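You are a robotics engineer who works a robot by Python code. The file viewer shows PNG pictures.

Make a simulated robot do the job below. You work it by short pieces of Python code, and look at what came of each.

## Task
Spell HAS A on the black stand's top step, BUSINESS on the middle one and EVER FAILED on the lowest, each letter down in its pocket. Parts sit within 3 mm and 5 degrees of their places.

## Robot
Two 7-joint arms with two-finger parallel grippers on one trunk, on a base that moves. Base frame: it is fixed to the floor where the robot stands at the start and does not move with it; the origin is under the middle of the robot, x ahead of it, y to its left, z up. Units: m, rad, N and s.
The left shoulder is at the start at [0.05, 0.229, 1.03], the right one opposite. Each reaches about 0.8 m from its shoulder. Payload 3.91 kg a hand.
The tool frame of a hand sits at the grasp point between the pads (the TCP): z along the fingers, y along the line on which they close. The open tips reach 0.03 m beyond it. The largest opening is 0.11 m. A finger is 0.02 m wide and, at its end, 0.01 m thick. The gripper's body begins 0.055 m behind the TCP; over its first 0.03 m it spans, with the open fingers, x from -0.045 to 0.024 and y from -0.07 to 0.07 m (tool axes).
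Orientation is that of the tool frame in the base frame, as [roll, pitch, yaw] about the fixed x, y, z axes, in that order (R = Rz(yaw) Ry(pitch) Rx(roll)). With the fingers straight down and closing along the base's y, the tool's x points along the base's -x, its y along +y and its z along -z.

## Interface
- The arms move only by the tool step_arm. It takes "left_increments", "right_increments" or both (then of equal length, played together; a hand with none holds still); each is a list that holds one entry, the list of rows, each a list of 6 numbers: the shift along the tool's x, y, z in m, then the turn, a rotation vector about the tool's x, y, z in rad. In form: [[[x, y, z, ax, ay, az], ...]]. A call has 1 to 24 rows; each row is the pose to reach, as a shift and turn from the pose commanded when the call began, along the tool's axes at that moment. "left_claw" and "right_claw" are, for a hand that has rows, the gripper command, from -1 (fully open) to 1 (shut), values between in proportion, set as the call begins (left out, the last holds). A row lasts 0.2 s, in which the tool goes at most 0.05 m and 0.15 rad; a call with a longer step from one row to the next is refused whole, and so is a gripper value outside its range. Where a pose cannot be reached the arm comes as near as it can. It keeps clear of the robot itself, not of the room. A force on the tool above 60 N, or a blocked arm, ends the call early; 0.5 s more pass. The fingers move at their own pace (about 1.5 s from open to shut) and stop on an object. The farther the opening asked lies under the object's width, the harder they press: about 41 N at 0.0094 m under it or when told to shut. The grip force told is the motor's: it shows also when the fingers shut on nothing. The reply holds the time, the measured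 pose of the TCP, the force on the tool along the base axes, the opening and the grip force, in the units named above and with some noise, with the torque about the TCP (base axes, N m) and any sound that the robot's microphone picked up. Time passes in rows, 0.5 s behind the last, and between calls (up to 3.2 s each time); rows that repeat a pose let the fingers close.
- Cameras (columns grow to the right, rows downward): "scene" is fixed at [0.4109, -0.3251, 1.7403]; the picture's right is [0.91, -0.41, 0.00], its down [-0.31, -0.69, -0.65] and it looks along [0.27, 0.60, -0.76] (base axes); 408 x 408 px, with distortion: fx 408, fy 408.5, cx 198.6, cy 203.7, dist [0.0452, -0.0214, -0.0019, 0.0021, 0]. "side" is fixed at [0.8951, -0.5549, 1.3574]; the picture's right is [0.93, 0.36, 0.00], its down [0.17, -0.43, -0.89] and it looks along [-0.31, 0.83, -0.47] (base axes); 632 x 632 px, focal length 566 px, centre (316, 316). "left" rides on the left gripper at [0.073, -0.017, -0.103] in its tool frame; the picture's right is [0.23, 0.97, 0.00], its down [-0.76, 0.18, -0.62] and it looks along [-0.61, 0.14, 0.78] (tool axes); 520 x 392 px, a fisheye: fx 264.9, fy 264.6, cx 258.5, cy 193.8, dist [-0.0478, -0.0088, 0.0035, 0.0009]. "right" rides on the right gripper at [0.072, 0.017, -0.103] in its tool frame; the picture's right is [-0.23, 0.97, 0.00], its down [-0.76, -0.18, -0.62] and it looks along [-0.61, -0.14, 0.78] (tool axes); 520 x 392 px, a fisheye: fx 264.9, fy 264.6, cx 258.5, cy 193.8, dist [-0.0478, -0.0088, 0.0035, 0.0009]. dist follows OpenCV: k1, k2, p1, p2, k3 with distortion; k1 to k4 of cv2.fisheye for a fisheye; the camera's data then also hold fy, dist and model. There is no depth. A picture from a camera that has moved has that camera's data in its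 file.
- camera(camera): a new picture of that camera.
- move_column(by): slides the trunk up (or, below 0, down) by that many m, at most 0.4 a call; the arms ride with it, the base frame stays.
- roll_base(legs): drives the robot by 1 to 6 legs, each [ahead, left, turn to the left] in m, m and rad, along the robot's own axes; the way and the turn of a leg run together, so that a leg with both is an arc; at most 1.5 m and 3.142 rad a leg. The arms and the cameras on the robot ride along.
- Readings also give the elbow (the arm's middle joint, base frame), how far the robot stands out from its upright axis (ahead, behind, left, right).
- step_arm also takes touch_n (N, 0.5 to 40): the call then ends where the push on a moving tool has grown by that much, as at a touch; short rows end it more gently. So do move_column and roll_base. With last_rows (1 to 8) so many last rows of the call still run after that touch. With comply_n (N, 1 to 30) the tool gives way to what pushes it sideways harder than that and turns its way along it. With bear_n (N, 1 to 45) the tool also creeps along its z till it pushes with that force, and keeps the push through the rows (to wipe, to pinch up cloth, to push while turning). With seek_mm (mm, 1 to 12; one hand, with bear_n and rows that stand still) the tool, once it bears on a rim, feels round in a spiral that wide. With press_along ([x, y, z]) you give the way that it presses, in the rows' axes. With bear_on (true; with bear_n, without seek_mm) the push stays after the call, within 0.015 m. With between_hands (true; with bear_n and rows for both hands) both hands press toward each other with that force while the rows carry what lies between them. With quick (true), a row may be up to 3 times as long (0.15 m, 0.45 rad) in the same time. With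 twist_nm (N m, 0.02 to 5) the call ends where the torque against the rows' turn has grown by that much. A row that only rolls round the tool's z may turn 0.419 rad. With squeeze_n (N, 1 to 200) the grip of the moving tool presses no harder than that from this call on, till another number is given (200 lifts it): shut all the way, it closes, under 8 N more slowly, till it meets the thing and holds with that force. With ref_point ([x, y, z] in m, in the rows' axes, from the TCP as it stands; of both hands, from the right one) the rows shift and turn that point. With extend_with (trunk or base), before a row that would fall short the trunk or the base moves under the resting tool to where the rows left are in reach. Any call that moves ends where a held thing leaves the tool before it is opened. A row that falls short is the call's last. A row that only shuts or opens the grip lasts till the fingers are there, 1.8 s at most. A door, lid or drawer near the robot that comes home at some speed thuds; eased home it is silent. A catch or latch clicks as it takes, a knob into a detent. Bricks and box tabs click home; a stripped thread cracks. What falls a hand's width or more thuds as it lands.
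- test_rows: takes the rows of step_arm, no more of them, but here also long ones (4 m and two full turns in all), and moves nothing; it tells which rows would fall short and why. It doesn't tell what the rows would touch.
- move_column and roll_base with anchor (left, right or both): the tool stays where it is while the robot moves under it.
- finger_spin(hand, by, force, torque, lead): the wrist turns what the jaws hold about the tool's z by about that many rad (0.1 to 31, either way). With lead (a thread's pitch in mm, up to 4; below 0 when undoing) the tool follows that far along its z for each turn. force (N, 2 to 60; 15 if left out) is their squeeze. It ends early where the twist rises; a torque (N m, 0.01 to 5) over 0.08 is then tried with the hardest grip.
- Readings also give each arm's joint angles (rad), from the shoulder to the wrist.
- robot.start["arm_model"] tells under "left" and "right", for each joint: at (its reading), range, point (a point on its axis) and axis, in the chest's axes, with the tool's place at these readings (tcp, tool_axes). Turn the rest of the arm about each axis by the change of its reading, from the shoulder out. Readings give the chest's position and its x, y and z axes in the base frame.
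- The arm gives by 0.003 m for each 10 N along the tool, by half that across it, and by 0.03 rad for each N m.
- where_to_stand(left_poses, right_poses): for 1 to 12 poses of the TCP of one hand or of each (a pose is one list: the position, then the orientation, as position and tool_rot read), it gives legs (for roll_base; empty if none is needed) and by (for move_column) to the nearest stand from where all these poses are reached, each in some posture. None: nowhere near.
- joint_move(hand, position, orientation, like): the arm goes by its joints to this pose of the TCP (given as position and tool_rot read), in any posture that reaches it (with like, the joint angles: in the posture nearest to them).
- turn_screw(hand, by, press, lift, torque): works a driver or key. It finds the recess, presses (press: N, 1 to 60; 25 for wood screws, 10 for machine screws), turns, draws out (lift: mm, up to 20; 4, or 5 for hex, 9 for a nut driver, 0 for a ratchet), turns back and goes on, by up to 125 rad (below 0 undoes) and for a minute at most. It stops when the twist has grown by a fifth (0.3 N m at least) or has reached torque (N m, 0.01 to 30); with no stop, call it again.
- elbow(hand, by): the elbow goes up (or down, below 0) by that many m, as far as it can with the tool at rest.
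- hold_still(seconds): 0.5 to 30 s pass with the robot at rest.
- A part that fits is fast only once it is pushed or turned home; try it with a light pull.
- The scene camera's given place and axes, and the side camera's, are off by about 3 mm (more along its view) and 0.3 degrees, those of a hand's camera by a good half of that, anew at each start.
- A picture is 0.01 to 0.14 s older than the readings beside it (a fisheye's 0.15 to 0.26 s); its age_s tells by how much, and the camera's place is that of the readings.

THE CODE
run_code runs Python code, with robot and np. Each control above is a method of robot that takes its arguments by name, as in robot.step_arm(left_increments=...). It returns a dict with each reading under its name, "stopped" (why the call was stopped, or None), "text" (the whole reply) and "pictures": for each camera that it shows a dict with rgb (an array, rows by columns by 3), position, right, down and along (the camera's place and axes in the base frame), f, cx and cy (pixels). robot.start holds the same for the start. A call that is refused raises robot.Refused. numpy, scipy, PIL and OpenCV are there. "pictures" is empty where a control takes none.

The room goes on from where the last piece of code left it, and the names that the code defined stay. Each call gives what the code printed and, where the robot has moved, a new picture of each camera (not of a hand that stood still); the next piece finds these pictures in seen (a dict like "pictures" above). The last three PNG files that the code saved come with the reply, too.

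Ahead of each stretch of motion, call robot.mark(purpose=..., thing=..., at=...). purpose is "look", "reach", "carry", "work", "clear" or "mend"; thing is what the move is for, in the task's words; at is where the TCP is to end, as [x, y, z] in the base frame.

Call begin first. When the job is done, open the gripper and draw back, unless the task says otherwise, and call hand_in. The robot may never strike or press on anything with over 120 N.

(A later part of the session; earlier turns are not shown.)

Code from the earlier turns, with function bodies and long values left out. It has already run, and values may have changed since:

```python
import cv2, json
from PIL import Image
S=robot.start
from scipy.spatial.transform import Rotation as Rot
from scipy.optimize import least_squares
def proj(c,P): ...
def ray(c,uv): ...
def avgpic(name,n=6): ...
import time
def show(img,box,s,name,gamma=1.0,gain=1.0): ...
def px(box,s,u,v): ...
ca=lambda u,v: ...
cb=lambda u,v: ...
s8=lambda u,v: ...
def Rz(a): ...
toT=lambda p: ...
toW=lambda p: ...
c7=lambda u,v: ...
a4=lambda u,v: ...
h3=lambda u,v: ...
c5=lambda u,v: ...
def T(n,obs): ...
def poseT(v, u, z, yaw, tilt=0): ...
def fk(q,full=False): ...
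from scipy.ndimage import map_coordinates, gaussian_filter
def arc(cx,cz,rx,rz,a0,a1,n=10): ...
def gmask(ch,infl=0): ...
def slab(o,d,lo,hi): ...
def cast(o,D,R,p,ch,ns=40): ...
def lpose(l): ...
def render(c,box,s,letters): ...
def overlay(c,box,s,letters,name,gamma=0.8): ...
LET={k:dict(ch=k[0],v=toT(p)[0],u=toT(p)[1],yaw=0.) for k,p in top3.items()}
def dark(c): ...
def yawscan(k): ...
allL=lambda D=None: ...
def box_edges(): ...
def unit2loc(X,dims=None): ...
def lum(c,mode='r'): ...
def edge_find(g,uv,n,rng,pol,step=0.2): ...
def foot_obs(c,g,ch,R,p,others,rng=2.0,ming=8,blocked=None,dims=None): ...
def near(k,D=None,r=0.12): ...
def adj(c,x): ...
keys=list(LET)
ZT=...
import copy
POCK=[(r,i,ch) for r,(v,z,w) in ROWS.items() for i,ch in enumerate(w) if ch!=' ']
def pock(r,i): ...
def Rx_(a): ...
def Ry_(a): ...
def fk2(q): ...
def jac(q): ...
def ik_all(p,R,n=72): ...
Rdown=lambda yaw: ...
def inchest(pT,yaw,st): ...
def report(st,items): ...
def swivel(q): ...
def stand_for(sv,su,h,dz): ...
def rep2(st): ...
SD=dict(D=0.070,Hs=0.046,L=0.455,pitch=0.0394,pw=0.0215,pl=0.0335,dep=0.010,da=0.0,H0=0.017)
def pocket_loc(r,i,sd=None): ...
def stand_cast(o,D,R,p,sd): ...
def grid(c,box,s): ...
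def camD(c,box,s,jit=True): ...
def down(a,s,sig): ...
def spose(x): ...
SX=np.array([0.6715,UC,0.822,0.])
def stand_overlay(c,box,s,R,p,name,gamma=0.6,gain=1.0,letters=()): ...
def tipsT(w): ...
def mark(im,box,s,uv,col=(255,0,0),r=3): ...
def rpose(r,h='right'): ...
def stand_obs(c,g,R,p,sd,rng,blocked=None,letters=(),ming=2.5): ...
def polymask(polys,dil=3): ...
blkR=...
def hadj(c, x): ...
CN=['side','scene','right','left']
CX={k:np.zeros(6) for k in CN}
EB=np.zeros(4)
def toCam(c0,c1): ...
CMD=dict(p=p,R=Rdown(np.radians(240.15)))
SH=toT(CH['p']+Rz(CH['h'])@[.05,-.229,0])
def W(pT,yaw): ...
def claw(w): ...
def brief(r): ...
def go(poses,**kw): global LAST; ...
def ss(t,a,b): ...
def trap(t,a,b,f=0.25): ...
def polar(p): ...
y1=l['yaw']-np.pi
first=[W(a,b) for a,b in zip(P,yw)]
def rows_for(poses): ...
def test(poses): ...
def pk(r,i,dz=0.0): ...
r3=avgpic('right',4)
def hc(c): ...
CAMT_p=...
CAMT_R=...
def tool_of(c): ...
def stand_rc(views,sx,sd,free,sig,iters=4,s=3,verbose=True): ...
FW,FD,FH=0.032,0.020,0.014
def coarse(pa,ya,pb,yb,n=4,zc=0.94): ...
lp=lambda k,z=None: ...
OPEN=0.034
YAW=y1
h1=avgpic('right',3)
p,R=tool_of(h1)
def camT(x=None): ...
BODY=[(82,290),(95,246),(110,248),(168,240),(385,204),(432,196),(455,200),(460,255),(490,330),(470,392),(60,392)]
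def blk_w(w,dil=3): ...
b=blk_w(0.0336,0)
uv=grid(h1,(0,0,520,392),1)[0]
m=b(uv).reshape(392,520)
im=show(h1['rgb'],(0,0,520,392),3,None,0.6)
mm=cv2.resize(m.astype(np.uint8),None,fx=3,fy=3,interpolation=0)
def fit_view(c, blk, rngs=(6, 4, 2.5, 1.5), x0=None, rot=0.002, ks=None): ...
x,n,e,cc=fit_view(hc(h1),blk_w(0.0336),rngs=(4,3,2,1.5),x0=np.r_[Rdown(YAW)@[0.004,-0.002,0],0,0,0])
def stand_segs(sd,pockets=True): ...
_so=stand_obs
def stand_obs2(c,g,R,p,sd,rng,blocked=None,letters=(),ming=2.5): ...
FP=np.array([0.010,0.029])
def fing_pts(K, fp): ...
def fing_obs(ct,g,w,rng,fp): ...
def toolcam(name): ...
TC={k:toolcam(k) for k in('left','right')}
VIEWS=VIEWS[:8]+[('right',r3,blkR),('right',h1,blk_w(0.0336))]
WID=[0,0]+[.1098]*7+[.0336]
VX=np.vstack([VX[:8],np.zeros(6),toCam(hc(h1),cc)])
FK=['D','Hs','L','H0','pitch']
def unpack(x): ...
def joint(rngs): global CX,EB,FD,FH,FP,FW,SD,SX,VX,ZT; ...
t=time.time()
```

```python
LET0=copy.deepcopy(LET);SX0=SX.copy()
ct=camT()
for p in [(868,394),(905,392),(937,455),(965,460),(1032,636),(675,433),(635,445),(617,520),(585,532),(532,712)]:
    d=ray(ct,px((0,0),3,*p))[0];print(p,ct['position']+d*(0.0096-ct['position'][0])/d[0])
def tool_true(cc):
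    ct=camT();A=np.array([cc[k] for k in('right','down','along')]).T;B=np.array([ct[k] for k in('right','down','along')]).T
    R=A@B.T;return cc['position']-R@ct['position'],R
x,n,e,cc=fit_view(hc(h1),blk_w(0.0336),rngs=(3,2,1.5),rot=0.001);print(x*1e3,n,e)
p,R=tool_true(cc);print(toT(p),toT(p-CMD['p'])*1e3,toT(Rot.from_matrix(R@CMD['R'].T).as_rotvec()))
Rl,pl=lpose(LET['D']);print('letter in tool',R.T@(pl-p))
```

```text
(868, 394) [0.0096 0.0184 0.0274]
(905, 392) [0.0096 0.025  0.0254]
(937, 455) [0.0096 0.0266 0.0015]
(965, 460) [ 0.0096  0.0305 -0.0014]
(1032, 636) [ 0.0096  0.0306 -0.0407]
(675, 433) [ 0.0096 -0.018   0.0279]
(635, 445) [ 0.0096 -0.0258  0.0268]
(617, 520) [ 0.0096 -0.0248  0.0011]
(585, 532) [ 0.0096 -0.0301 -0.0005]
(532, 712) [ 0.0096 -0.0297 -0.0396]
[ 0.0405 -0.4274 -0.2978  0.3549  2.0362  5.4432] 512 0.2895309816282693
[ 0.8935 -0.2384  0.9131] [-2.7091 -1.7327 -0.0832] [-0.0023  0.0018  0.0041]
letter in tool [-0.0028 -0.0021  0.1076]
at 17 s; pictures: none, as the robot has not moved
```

```python
CMD['p']=p.copy();OPEN=0.030
ZG=ZT+FH+0.0335
def line(pT,yaw,fr):
    p0=toT(CMD['p']);pT=np.array(pT,float);out=[]
    for f in fr:
        fx,fz=(f,f) if np.isscalar(f) else f
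        out.append(W(np.r_[p0[:2]+(pT[:2]-p0[:2])*fx,p0[2]+(pT[2]-p0[2])*fz],YAW+(yaw-YAW)*fx))
    return out
yD=LET['D']['yaw']-np.pi
robot.mark(purpose='reach',thing='letter D',at=list(toW(lp('D'))))
r=go(line(lp('D'),yD,[(.6,.15),(1,.45),(1,.78),(1,.95),(1,1)]));YAW=yD
h2=avgpic('right',3)
x,n,e,cc=fit_view(hc(h2),blk_w(0.0336),rngs=(4,2,1.5),rot=0.001);print(x*1e3,n,e)
p,R=tool_true(cc);print(toT(p),toT(p-CMD['p'])*1e3,toT(Rot.from_matrix(R@CMD['R'].T).as_rotvec()))
Rl,pl=lpose(LET['D']);print('letter in tool',R.T@(pl-p))
overlay(cc,(130,20,390,260),5,allL(),'a.png')
```

```text
t 17.8 T [ 0.8947 -0.236   0.8534] err mm [ 1.5 -0.9  0.2] rot [-0.003  0.001 -0.001] F [-0.3, -0.7, 0.5] w 0.0336 g 0.0 
   q [ 1.93  1.86 -2.42  1.2  -1.48  1.07  0.99] elb [ 0.631 -0.24   1.184] chest z 1.2265 stop None
[-0.517  -0.5807  0.9456  4.7468  5.4667 -1.048 ] 508 0.3321271916481332
[ 0.8926 -0.2354  0.8555] [-0.5796 -0.3745  2.3419] [ 0.0015  0.0068 -0.0036]
letter in tool [ 0.0003 -0.0009  0.0501]
at 18 s; pictures: scene, right, side, a.png
```

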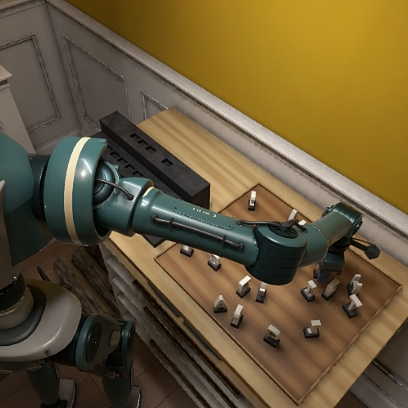

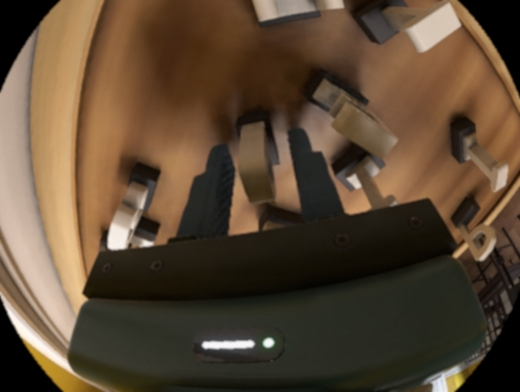

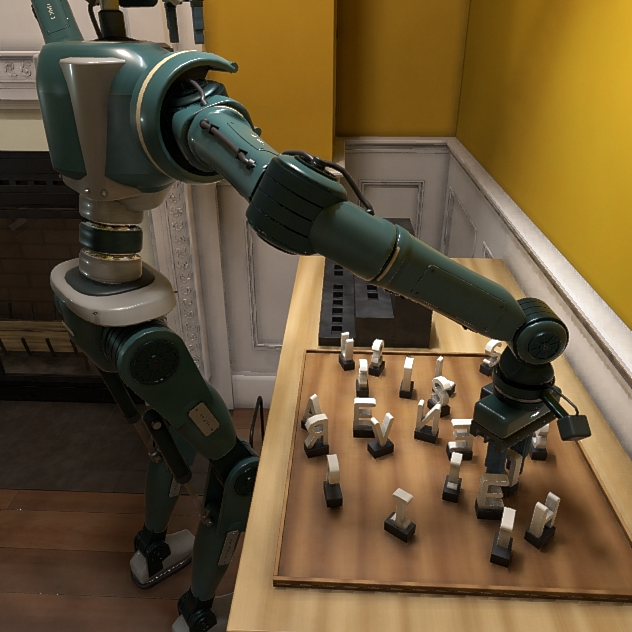

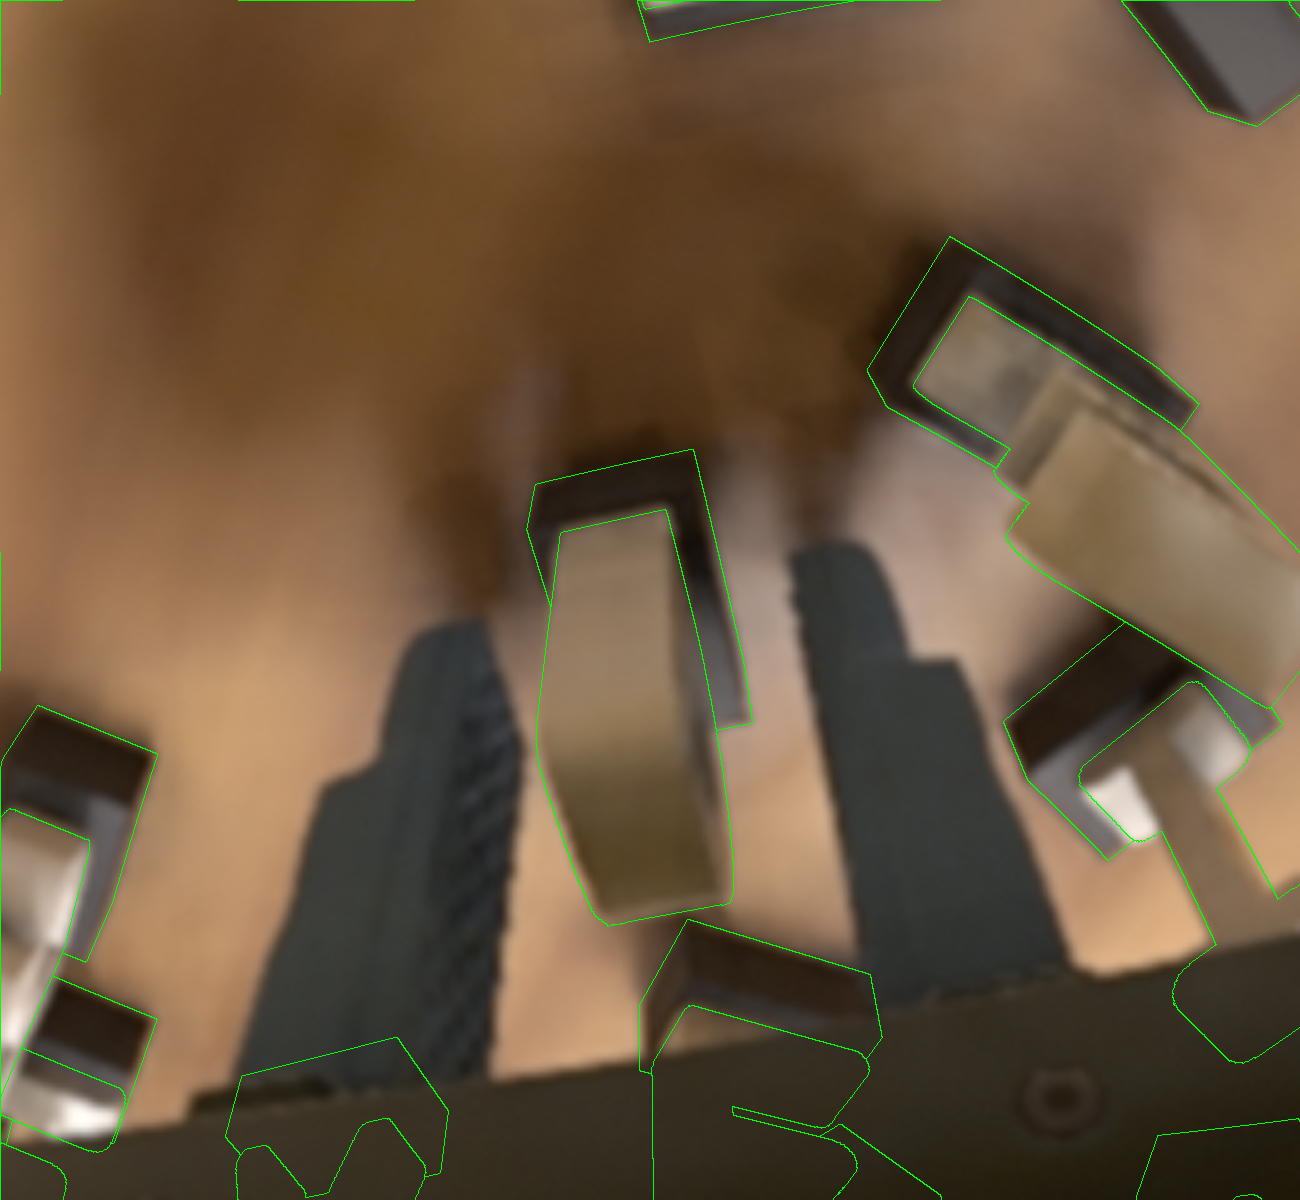

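```python
def stay(): return [(CMD['p'],CMD['R'])]
r=go(stay(),right_claw=1,squeeze_n=25)
h3=avgpic('right',3);w=r['right_width']
ks=[k for k in LET if k!='D']
x,n,e,cc=fit_view(hc(h3),blk_w(w),rngs=(4,2,1.5),rot=0.001,ks=ks);print(x*1e3,n,e)
p,R=tool_true(cc);print(toT(p),toT(p-CMD['p'])*1e3,toT(Rot.from_matrix(R@CMD['R'].T).as_rotvec()))
Rl,pl=lpose(LET['D']);print('letter in tool',R.T@(pl-p))
overlay(cc,(200,80,320,240),8,allL(),'a.png',0.5)
show(h3['rgb'],(200,80,320,240),8,'b.png',0.5);
```

```text
t 19.2 T [ 0.8949 -0.2359  0.8536] err mm [ 1.7 -0.8  0.4] rot [-0.003  0.001 -0.001] F [0.5, -1.0, 0.6] w 0.0121 g 24.8 
   q [ 1.93  1.86 -2.42  1.2  -1.48  1.07  0.99] elb [ 0.631 -0.24   1.184] chest z 1.2265 stop None
[-0.8749 -0.9346 -1.302   3.1663  3.6115 -0.6521] 463 0.37283741179336255
[ 0.8927 -0.2359  0.8533] [-0.46   -0.8452  0.1171] [ 0.0002  0.0039 -0.0031]
letter in tool [-0.0003 -0.001   0.0479]
at 19 s; pictures: scene, right, side, a.png, b.png
```

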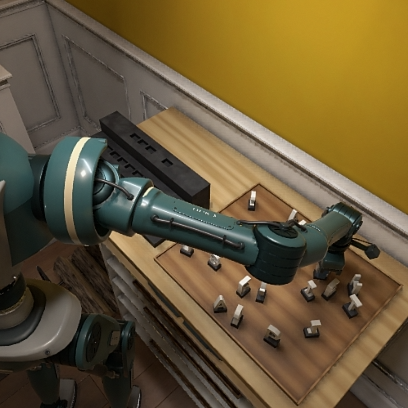

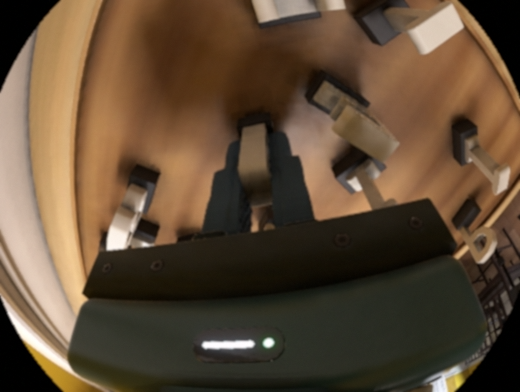

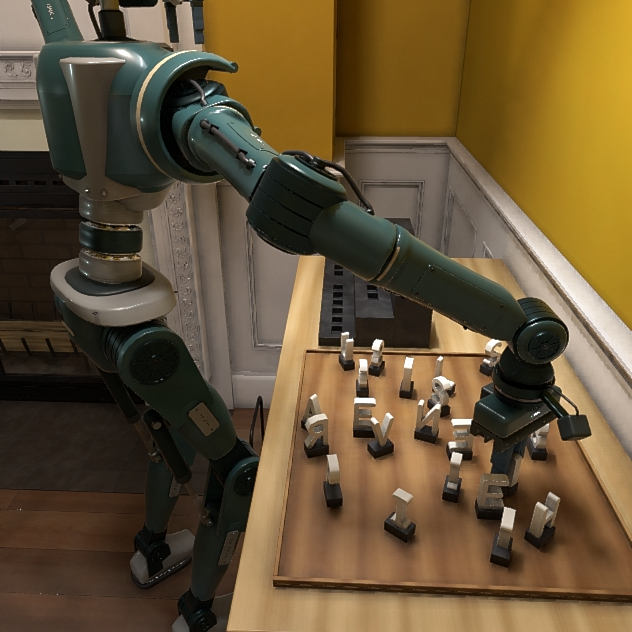

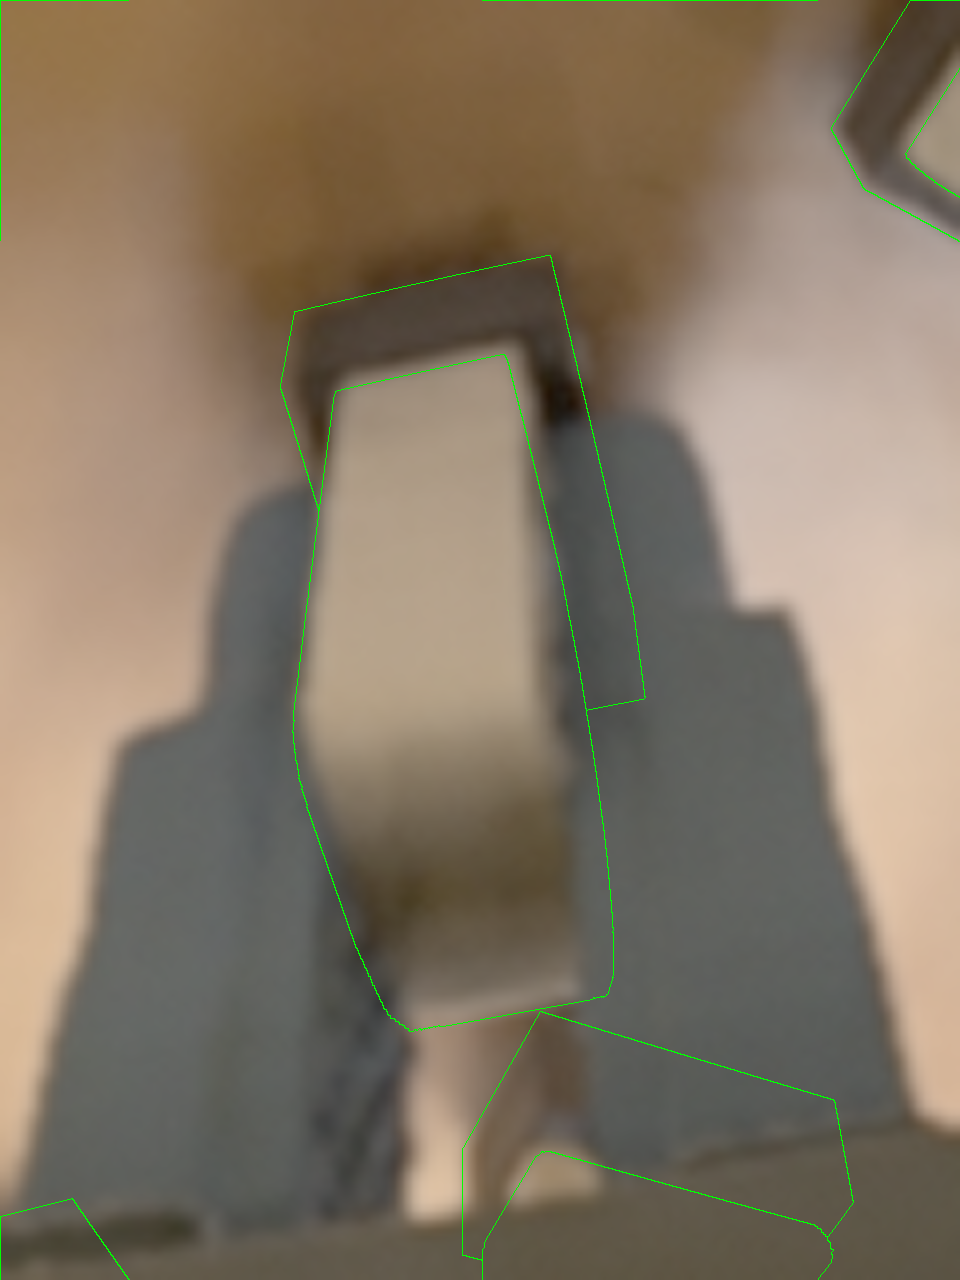

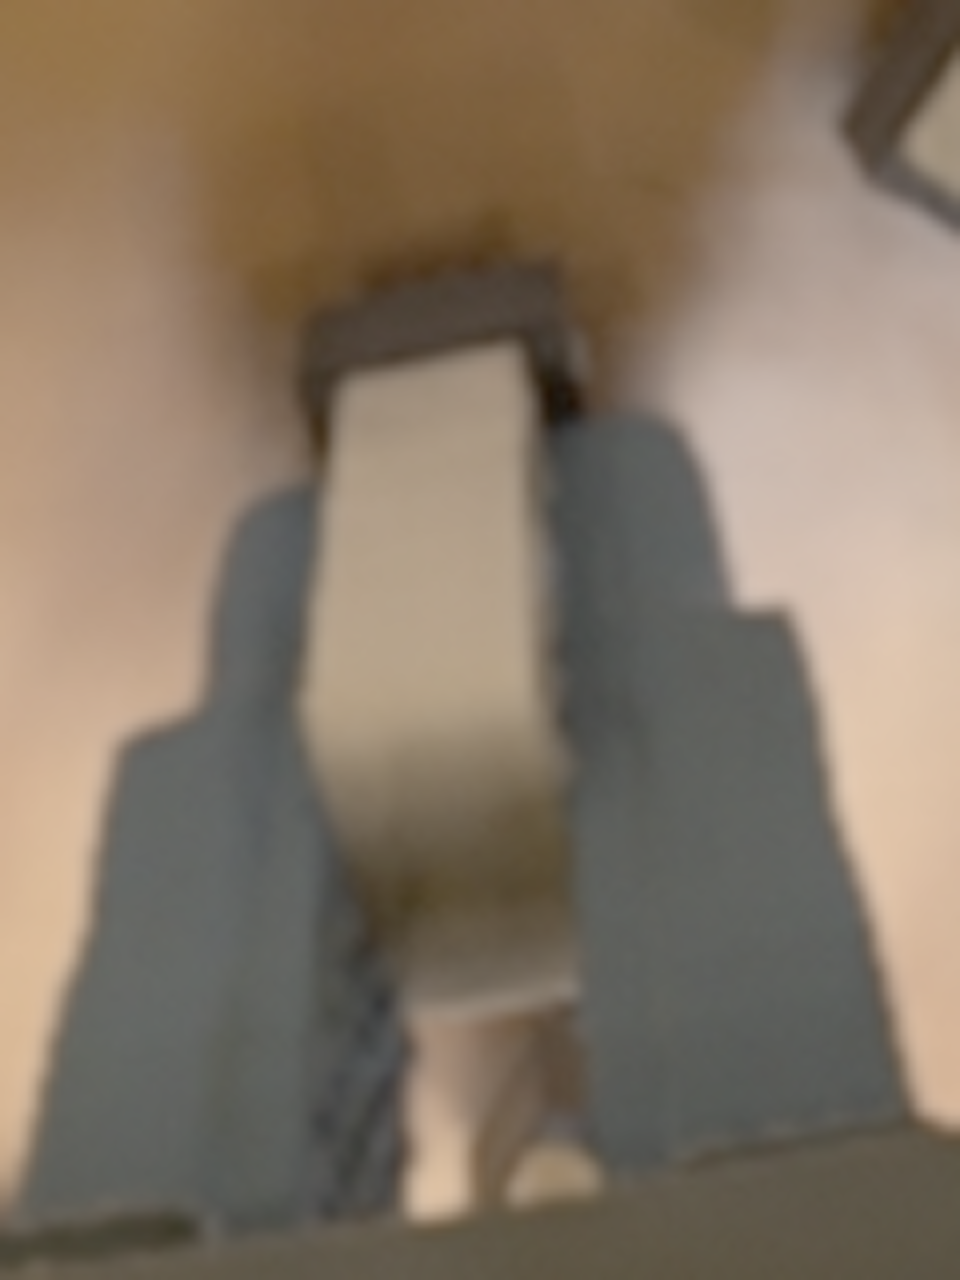

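```python
PLACED={}   # (row,index)->letter key
HELD=dict(k='D',ch='D',off=np.array([-0.0001,-0.0002,0.048]));HL=LET.pop('D')
def obstacles(skip=None):
    B=[]
    for k,l in LET.items():
        if k!=skip: B.append((np.array([l['v'],l['u'],ZT+0.0305]),l['yaw'],np.array([.016,.010,.0305])))
    for (r_,i),k in PLACED.items():
        if (r_,i)!=skip: B.append((pk(r_,i,0.0305-0.011),np.pi/2,np.array([.016,.010,.0305])))
    for k in range(3): B.append((np.array([SX[0]+k*SD['D'],SX[1],SX[2]+k*SD['Hs']-0.1]),0,np.array([SD['D']/2,SD['L']/2,0.1])))
    return [np.array(a) for a in zip(*B)]
def body_pts(w,held):
    P=[]
    for s in(-1,1):
        for x in(-.01,0,.01): P+=[[x,s*w/2,.03],[x,s*(w/2+.008),.03],[x,s*(w/2+.013),0.0],[x,s*(w/2+.013),-.025]]
    P+=[[x,y,-.055] for x in(-.045,0,.024) for y in np.linspace(-.07,.07,7)]+[[x,y,-.08] for x in(.06,.09) for y in(0,.035)]
    if held: P+=[[x+HELD['off'][0],y,z] for x in np.linspace(-.016,.016,5) for y in(-.01,0,.01) for z in(HELD['off'][2],)]
    return np.array(P)
def clearance(P,Y,pts,OB):
    c,s=np.cos(Y)[:,None],np.sin(Y)[:,None]
    X=np.stack([P[:,0,None]+c*pts[:,0]+s*pts[:,1],P[:,1,None]+s*pts[:,0]-c*pts[:,1],P[:,2,None]-pts[:,2]],-1)
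    C,A,H=OB;d=X[:,:,None]-C;ca_,sa_=np.cos(A),np.sin(A)
    q=np.stack([np.abs(ca_*d[...,0]+sa_*d[...,1]),np.abs(-sa_*d[...,0]+ca_*d[...,1]),np.abs(d[...,2])],-1)-H
    return (np.linalg.norm(np.maximum(q,0),axis=-1)+np.minimum(q.max(-1),0)).min((1,2))
def plan(p1,y1,w,held,skip=None,zmin0=0.0,zmin1=0.0,margin=0.016,vmax=0.047,verbose=True):
    # up, over and down with rounded corners; zmin0/zmin1: straight up or down below these heights
    p0=toT(CMD['p']);y0=YAW;p1=np.array(p1,float);OB=obstacles(skip);pts=body_pts(w,held)
    s=np.linspace(0,1,121);H=p0[:2]+(p1[:2]-p0[:2])*s[:,None]
    rmin=0.24;nrm=np.array([H[-1,1]-H[0,1],H[0,0]-H[-1,0]]);nrm/=np.linalg.norm(nrm);nrm*=np.sign(nrm@(H[60]-SH[:2]))
    lim=min(rmin,np.linalg.norm(H[0]-SH[:2])-1e-4,np.linalg.norm(H[-1]-SH[:2])-1e-4)
    if np.linalg.norm(H-SH[:2],axis=1).min()<lim:
        (ra,aa),(rb,ab)=polar(p0),polar(p1);az=aa+(ab-aa)*s;rr=ra+(rb-ra)*s;Hp=SH[:2]+rr[:,None]*np.stack([np.cos(az),np.sin(az)],-1)
        for f in np.linspace(0.1,1,10):
            if np.linalg.norm(H+(Hp-H)*f-SH[:2],axis=1).min()>=lim: break
        H=H+(Hp-H)*f
    Lh=max(np.linalg.norm(np.diff(H,axis=0),axis=1).sum(),abs(y1-y0)*0.33)
    yaw=lambda s:y0+(y1-y0)*s
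    def pos(s_,z): return np.c_[np.interp(s_,s,H[:,0]),np.interp(s_,s,H[:,1]),z]
    zc=max(p0[2],p1[2],zmin0,zmin1)+0.012
    while clearance(pos(s[::2],np.full(61,zc)),yaw(s[::2]),pts,OB).min()<margin+0.008: zc+=0.004
    t=np.linspace(0,1,30)
    def corner(end):
        pe,ye,zm=(p0,y0,zmin0) if end==0 else (p1,y1,zmin1);zl=max(pe[2],zm);best=None
        for rz in np.linspace(zc-zl,0.008,8):
            for hz in (0.12,0.09,0.06,0.04,0.025,0.012):
                h=min(hz/Lh,0.48);z=zc-rz*(1-t)**2;s_=h*t**2;s_=s_ if end==0 else 1-s_
                d=clearance(pos(s_,z),yaw(s_),pts,OB);dv=clearance(np.c_[np.tile(pe[:2],(len(t),1)),z],np.full(len(t),ye),pts,OB)
                if np.all(d>=np.minimum(margin,dv-0.001)):
                    if best is None or rz*h>best[0]: best=(rz*h,z,s_)
                    break
        if best is None: best=(0,zc-0.008*(1-t)**2,0.012/Lh*t**2 if end==0 else 1-0.012/Lh*t**2)
        z,s_=best[1:];return np.r_[np.linspace(pe[2],z[0],20),z[1:]],np.r_[np.full(20,float(end)),s_[1:]]
    za,sa_=corner(0);zb,sb=corner(1);sm=np.linspace(sa_[-1],sb[-1],80)[1:-1]
    S_=np.r_[sa_,sm,sb[::-1]];P=pos(S_,np.r_[za,np.full(len(sm),zc),zb[::-1]]);Y=yaw(S_)
    ds=np.maximum(np.linalg.norm(np.diff(P,axis=0),axis=1)/vmax,np.abs(np.diff(Y))/0.144)+1e-9;L=np.r_[0,np.cumsum(ds)]
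    for up_,dn in(([.15,.35,.6,.85],[.8,.55,.35,.18,.06]),([.2,.5,.85],[.7,.4,.18,.05]),([.25,.7],[.6,.25,.06]),([.15,.35,.6,.85],[.8,.55,.35,.18,.06])):
        n=max(int(np.ceil(L[-1]-sum(up_)-sum(dn))),0);v=np.r_[up_,np.ones(n),dn]
        if len(v)<=24: break
    at=np.cumsum(v)/v.sum()*L[-1];Pr=np.stack([np.interp(at,L,P[:,i]) for i in range(3)],-1);Yr=np.interp(at,L,Y)
    if verbose: print('plan rows',len(v),'cruise',round(zc,3),'turn',round(np.degrees(y1-y0)),'min clear',round(clearance(Pr,Yr,pts,OB).min(),4),'min r',round(np.linalg.norm(Pr[:,:2]-SH[:2],axis=1).min(),3))
    return [W(a,b) for a,b in zip(Pr,Yr)]
def tcp_for(r_,i,h):
    # TCP (table axes) that puts the held foot's bottom h above the pocket's rim
    return pk(r_,i,h)-Rdown(np.pi/2+SX[3])@HELD['off']
def run(path,y1,**kw):
    global YAW
    tx=test(path[1::2]+path[-1:]) if len(path)>23 else test(path)
    if 'every row' not in tx: print('NOT RUN:',tx);return None
    parts=[path] if len(path)<=24 else [path[:len(path)//2],path[len(path)//2:]]
    for pp in parts:
        r=go(pp,**kw)
        if r['stopped']: return r
    YAW=y1;return r
CMD['p']=CMD['p']+toW([-0.0004,-0.0007,0])
YP=np.pi/2+SX[3]
path=plan(tcp_for(0,10,0.008),YP,0.012,True,zmin0=ZG+0.012,zmin1=tcp_for(0,10,0.02)[2])
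print(np.array([toT(p) for p,R in path]));print(test(path))
```

```text
plan rows 24 cruise 0.938 turn 142 min clear 0.008 min r 0.231
[[ 0.8928 -0.2358  0.8602]
 [ 0.8926 -0.2354  0.8764]
 [ 0.8901 -0.23    0.9035]
 [ 0.881  -0.2108  0.929 ]
 [ 0.8694 -0.1871  0.9377]
 [ 0.8576 -0.1635  0.9385]
 [ 0.8455 -0.14    0.9385]
 [ 0.8331 -0.1167  0.9385]
 [ 0.8206 -0.0935  0.9385]
 [ 0.8078 -0.0704  0.9385]
 [ 0.7949 -0.0476  0.9385]
 [ 0.7818 -0.0249  0.9385]
 [ 0.7685 -0.0025  0.9385]
 [ 0.7551  0.0197  0.9385]
 [ 0.7416  0.0418  0.9385]
 [ 0.7281  0.0635  0.9385]
 [ 0.7144  0.0851  0.9385]
 [ 0.7007  0.1064  0.9383]
 [ 0.687   0.1275  0.9343]
 [ 0.676   0.1443  0.9227]
 [ 0.6699  0.1536  0.9017]
 [ 0.669   0.155   0.8856]
 [ 0.669   0.155   0.8773]
 [ 0.669   0.155   0.8745]]
every row is in reach
at 19 s; pictures: scene, side
```

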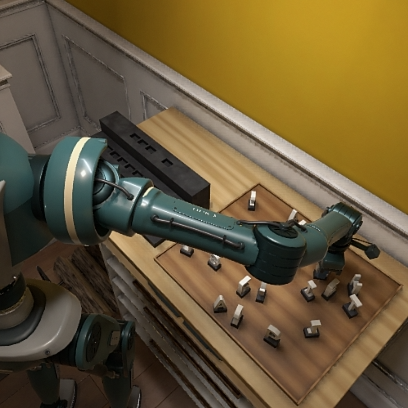

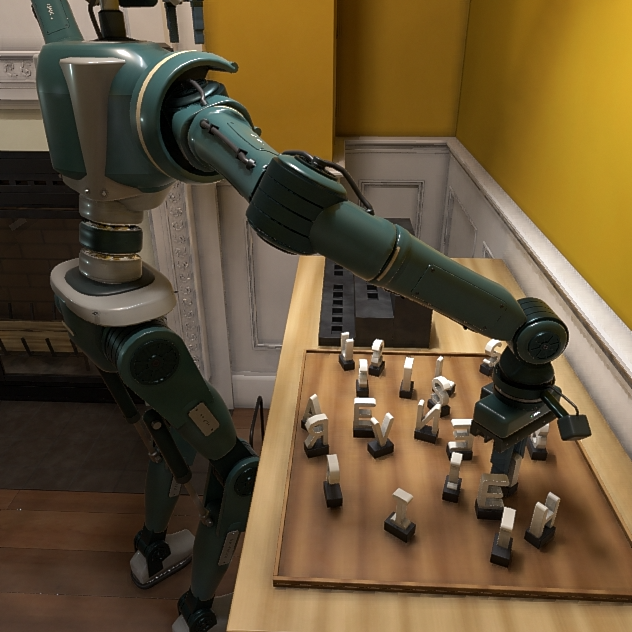

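```python
robot.mark(purpose='carry',thing='letter D',at=list(toW(tcp_for(0,10,-0.011))))
r=run(path,YP)
g1=avgpic('right',3)
def heldpose(cc):
    p,R=tool_true(cc);return (HELD['ch'],R@np.diag([-1,1,-1.]),p+R@HELD['off'])
print(toT(tool_of(g1)[0]-CMD['p'])*1e3)
stand_overlay(hc(g1),(160,0,360,200),6,*spose(SX),'a.png',0.5,letters=[heldpose(hc(g1))])
show(g1['rgb'],(160,0,360,200),6,'b.png',0.5);
```

```text
t 24.3 T [0.672  0.1568 0.8734] err mm [ 3.1  1.8 -1.1] rot [-0.001  0.003 -0.006] F [0.6, -0.1, -0.3] w 0.0121 g 24.6 
   q [ 1.48  1.19 -2.16  2.3  -2.08  1.12  0.41] elb [ 0.762 -0.095  1.204] chest z 1.2274 stop None
[ 2.2022  3.4322 -1.2273]
at 24 s; pictures: scene, right, side, a.png, b.png
```

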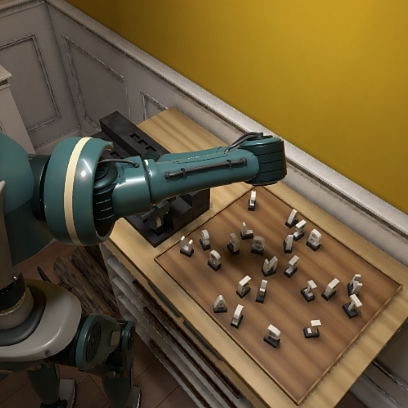

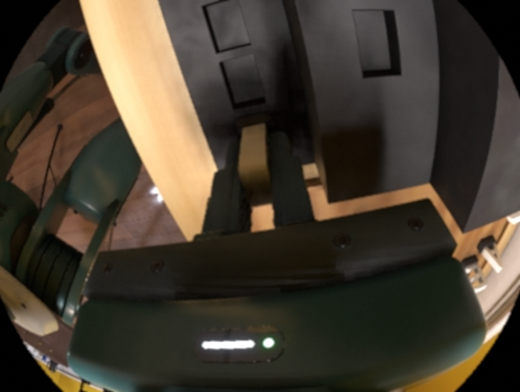

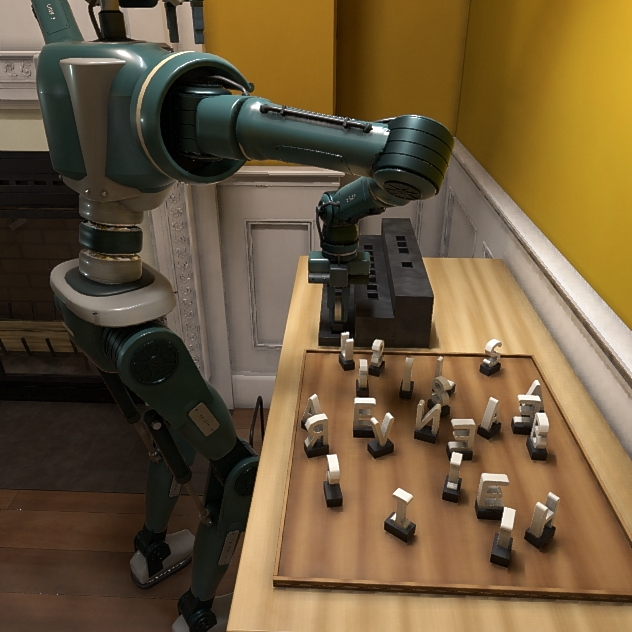

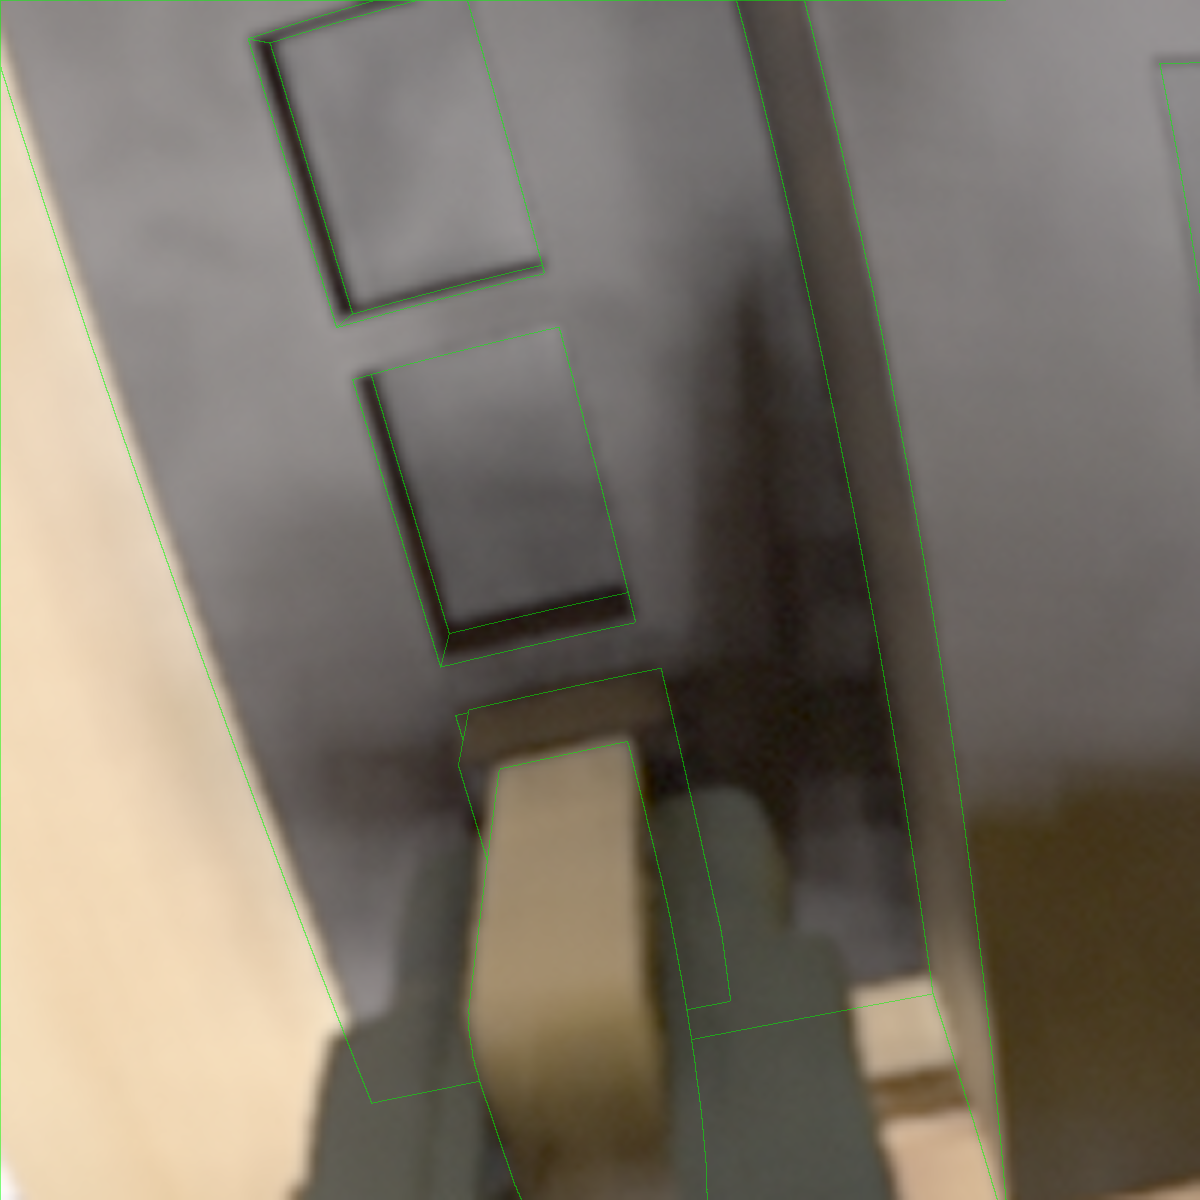

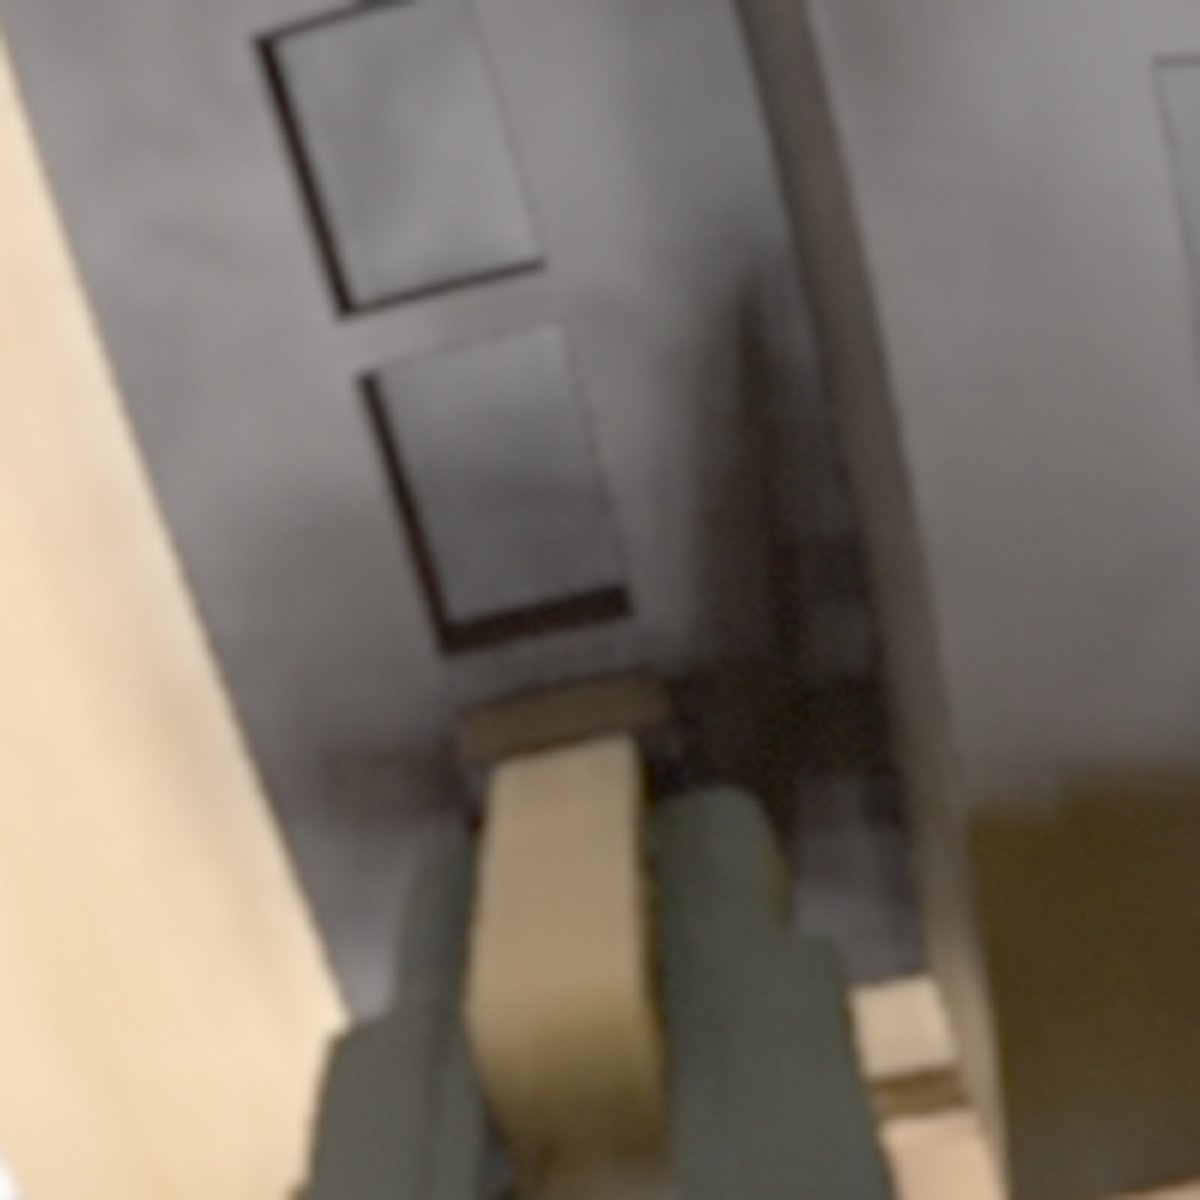

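```python
from scipy.special import erf
def placed_list():
    R,p=spose(SX)
    return [(k[0],R@Rz(-np.pi/2),p+R@(pocket_loc(*ri)-[0,0,SD['dep']])) for ri,k in PLACED.items()]
def stand_feats(cc,g,blk,occ,rng,sig=0.85):
    R,p=spose(SX);sd=SD;F=[]
    segs=[(a,b,0) for a,b in stand_segs(sd)[:21]];w,l,d=sd['pw']/2,sd['pl']/2,sd['dep'];o=(cc['position']-p)@R
    for r_,i,ch in POCK:
        if (r_,i) in PLACED: continue
        C=pocket_loc(r_,i)
        if np.linalg.norm(C-o)>0.3: continue
        for s in(-1,1):
            if (o[0]-C[0]-s*w)*s<0: segs.append((C+[s*w,-l*.62,-d/2],C+[s*w,l*.62,-d/2],1))
            if (o[1]-C[1]-s*l)*s<0: segs.append((C+[-w*.55,s*l,-d/2],C+[w*.55,s*l,-d/2],1))
    for a,b,wall in segs:
        n=max(1,int(round(np.linalg.norm(b-a)/0.011)))
        for j in range(n):
            Pl=a+(b-a)*((j+np.linspace(0.05,.95,9))/n)[:,None];P=Pl@R.T+p
            if np.linalg.norm(P[4]-cc['position'])>0.26 or (P[4]-cc['position'])@cc['along']<0.03: continue
            uv=proj(cc,P);t=uv[-1]-uv[0]
            if np.linalg.norm(t)<4: continue
            t/=np.linalg.norm(t);N=np.array([t[1],-t[0]]);half=4.0
            if wall: half+=abs((proj(cc,P[4]+[0,0,d/2])[0]-uv[4])@N)
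            ends=np.concatenate([uv[[0,4,8]]+N*s for s in(-half-rng,0,half+rng)])
            if ends.min()<1 or ends[:,0].max()>518 or ends[:,1].max()>300 or np.hypot(*(ends-[258,194]).T).max()>262 or blk(ends).any(): continue
            D=ray(cc,ends)
            if any(np.isfinite(np.minimum(*cast(cc['position'],D,R2,p2,ch,12))).any() for ch,R2,p2 in occ): continue
            sf=np.arange(-half,half,0.05);lab,tt=stand_cast(cc['position'],ray(cc,uv[4]+N*sf[:,None]),R,p,sd)
            bd=np.nonzero(np.diff(lab))[0];e=sf[bd]+0.025
            if wall:
                if len(e)!=2 or lab[len(lab)//2]<7 or e[1]-e[0]<0.7: continue
            elif len(e)!=1 or abs(e[0])>0.2 or min(tt[bd[0]],tt[bd[0]+1])<np.linalg.norm(P[4]-cc['position'])-0.003: continue
            best=[];ds=np.arange(-rng,rng+.01,0.1);s=np.arange(-half,half+.01,0.5)
            Q=uv[None,None]+N*(ds[:,None]+s[None])[:,:,None,None]
            pr=map_coordinates(g,[Q[...,1],Q[...,0]],order=1,mode='nearest').mean(-1)
            A=np.stack([np.ones_like(s)]+[0.5+0.5*erf((s-x)/(sig*1.414)) for x in e],-1)
            co=np.linalg.lstsq(A,pr.T,rcond=None)[0];err=((A@co-pr.T)**2).sum(0);var=((pr-pr.mean(1,keepdims=True))**2).sum(1)+1e-6
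            sc=err/var
            if wall: sc=np.where((co[1]<0)&(co[2]>0),sc,9)
            i=sc.argmin()
            if i in(0,len(ds)-1) or sc[i]>0.15 or np.sqrt(var[i]/len(s))<2: continue
            dl=ds[i]+0.1*0.5*(sc[i-1]-sc[i+1])/(sc[i-1]-2*sc[i]+sc[i+1])
            bias=0 if wall else -EB[2]*np.sign(co[1,i])*min(1,abs(co[1,i])/60)
            sg=(0.10 if wall else 0.25)*np.sqrt(1+sc[i]/0.02)
            F.append(np.r_[P[4],N,uv[4]+N*(dl+bias),sg,wall])
    return np.array(F)
def fit_stand(c,w,held=True,rngs=(5,2,1.2),rot=0.002,extra=()):
    x=np.zeros(6);g=lum(c,'m');blk=blk_w(w,2);c0=hc(c);cam=lambda x:adj(c0,np.r_[toW(x[:3]),toW(x[3:])])
    for rng in rngs:
        cc=cam(x);occ=placed_list()+list(extra)+[l for l in allL() if np.linalg.norm(l[2]-cc['position'])<0.35]
        if held:
            hp=heldpose(cc);occ+=[(hp[0],hp[1],hp[2]+hp[1]@[a,b,0]) for a,b in((-.002,.002),(-.002,-.002))]
        F=stand_feats(cc,g,blk,occ,rng)
        f=lambda x:np.r_[((proj(cam(x),F[:,:3])-F[:,5:7])*F[:,3:5]).sum(1)/F[:,7],x/np.array([.003]*3+[rot,rot,.003])]
        sol=least_squares(f,x,loss='soft_l1',f_scale=1.0,x_scale=1e-3);x=sol.x
    cc=cam(x);res=sol.fun[:-6]*F[:,7]
    print('stand fit: n',len(F),'walls',int(F[:,8].sum()),'rms wall %.2f edge %.2f'%(res[F[:,8]==1].std() if F[:,8].sum() else -1,res[F[:,8]==0].std()),'x',np.round(x*1e3,1))
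    return cc,F
def foot_err(cc,r_,i):
    ch,R,p=heldpose(cc);e=Rz(-SX[3])@(toT(p)-pk(r_,i));yaw=np.arctan2(*toT(R[:,0])[1::-1])+np.pi/2-SX[3]
    return e,yaw,toT(R[:,2])[:2]
t=time.time()
g2=avgpic('right',3);print(np.abs(g2['rgb']-g1['rgb']).mean(),toT(tool_of(g2)[0]-CMD['p'])*1e3)
for g_ in(g1,g2):
    cc,F=fit_stand(g_,0.012);print([np.round(a*1e3,2) for a in foot_err(cc,0,10)],time.time()-t)
box=(150,0,450,230);im=stand_overlay(cc,box,5,*spose(SX),None,0.5,letters=[heldpose(cc)]);mark(im,box,5,F[:,5:7]);Image.fromarray(im).save('a.png')
box=(225,95,290,145);im=stand_overlay(cc,box,16,*spose(SX),'b.png',0.7,3.0,letters=[heldpose(cc)])
```

```text
1.8798623 [ 2.2022  3.4322 -1.2273]
stand fit: n 53 walls 9 rms wall 0.40 edge 0.37 x [ 0.1 -0.5  0.9 -0.9  1.8 -1.5]
[array([1.83, 2.69, 7.78]), np.float64(-6.95), array([2.83, 3.35])] 3.8863446712493896
stand fit: n 54 walls 9 rms wall 0.40 edge 0.40 x [ 0.1 -0.5  0.9 -1.   1.8 -1.6]
[array([1.82, 2.69, 7.78]), np.float64(-7.07), array([2.82, 3.39])] 5.795583724975586
at 24 s; pictures: a.png, b.png
```

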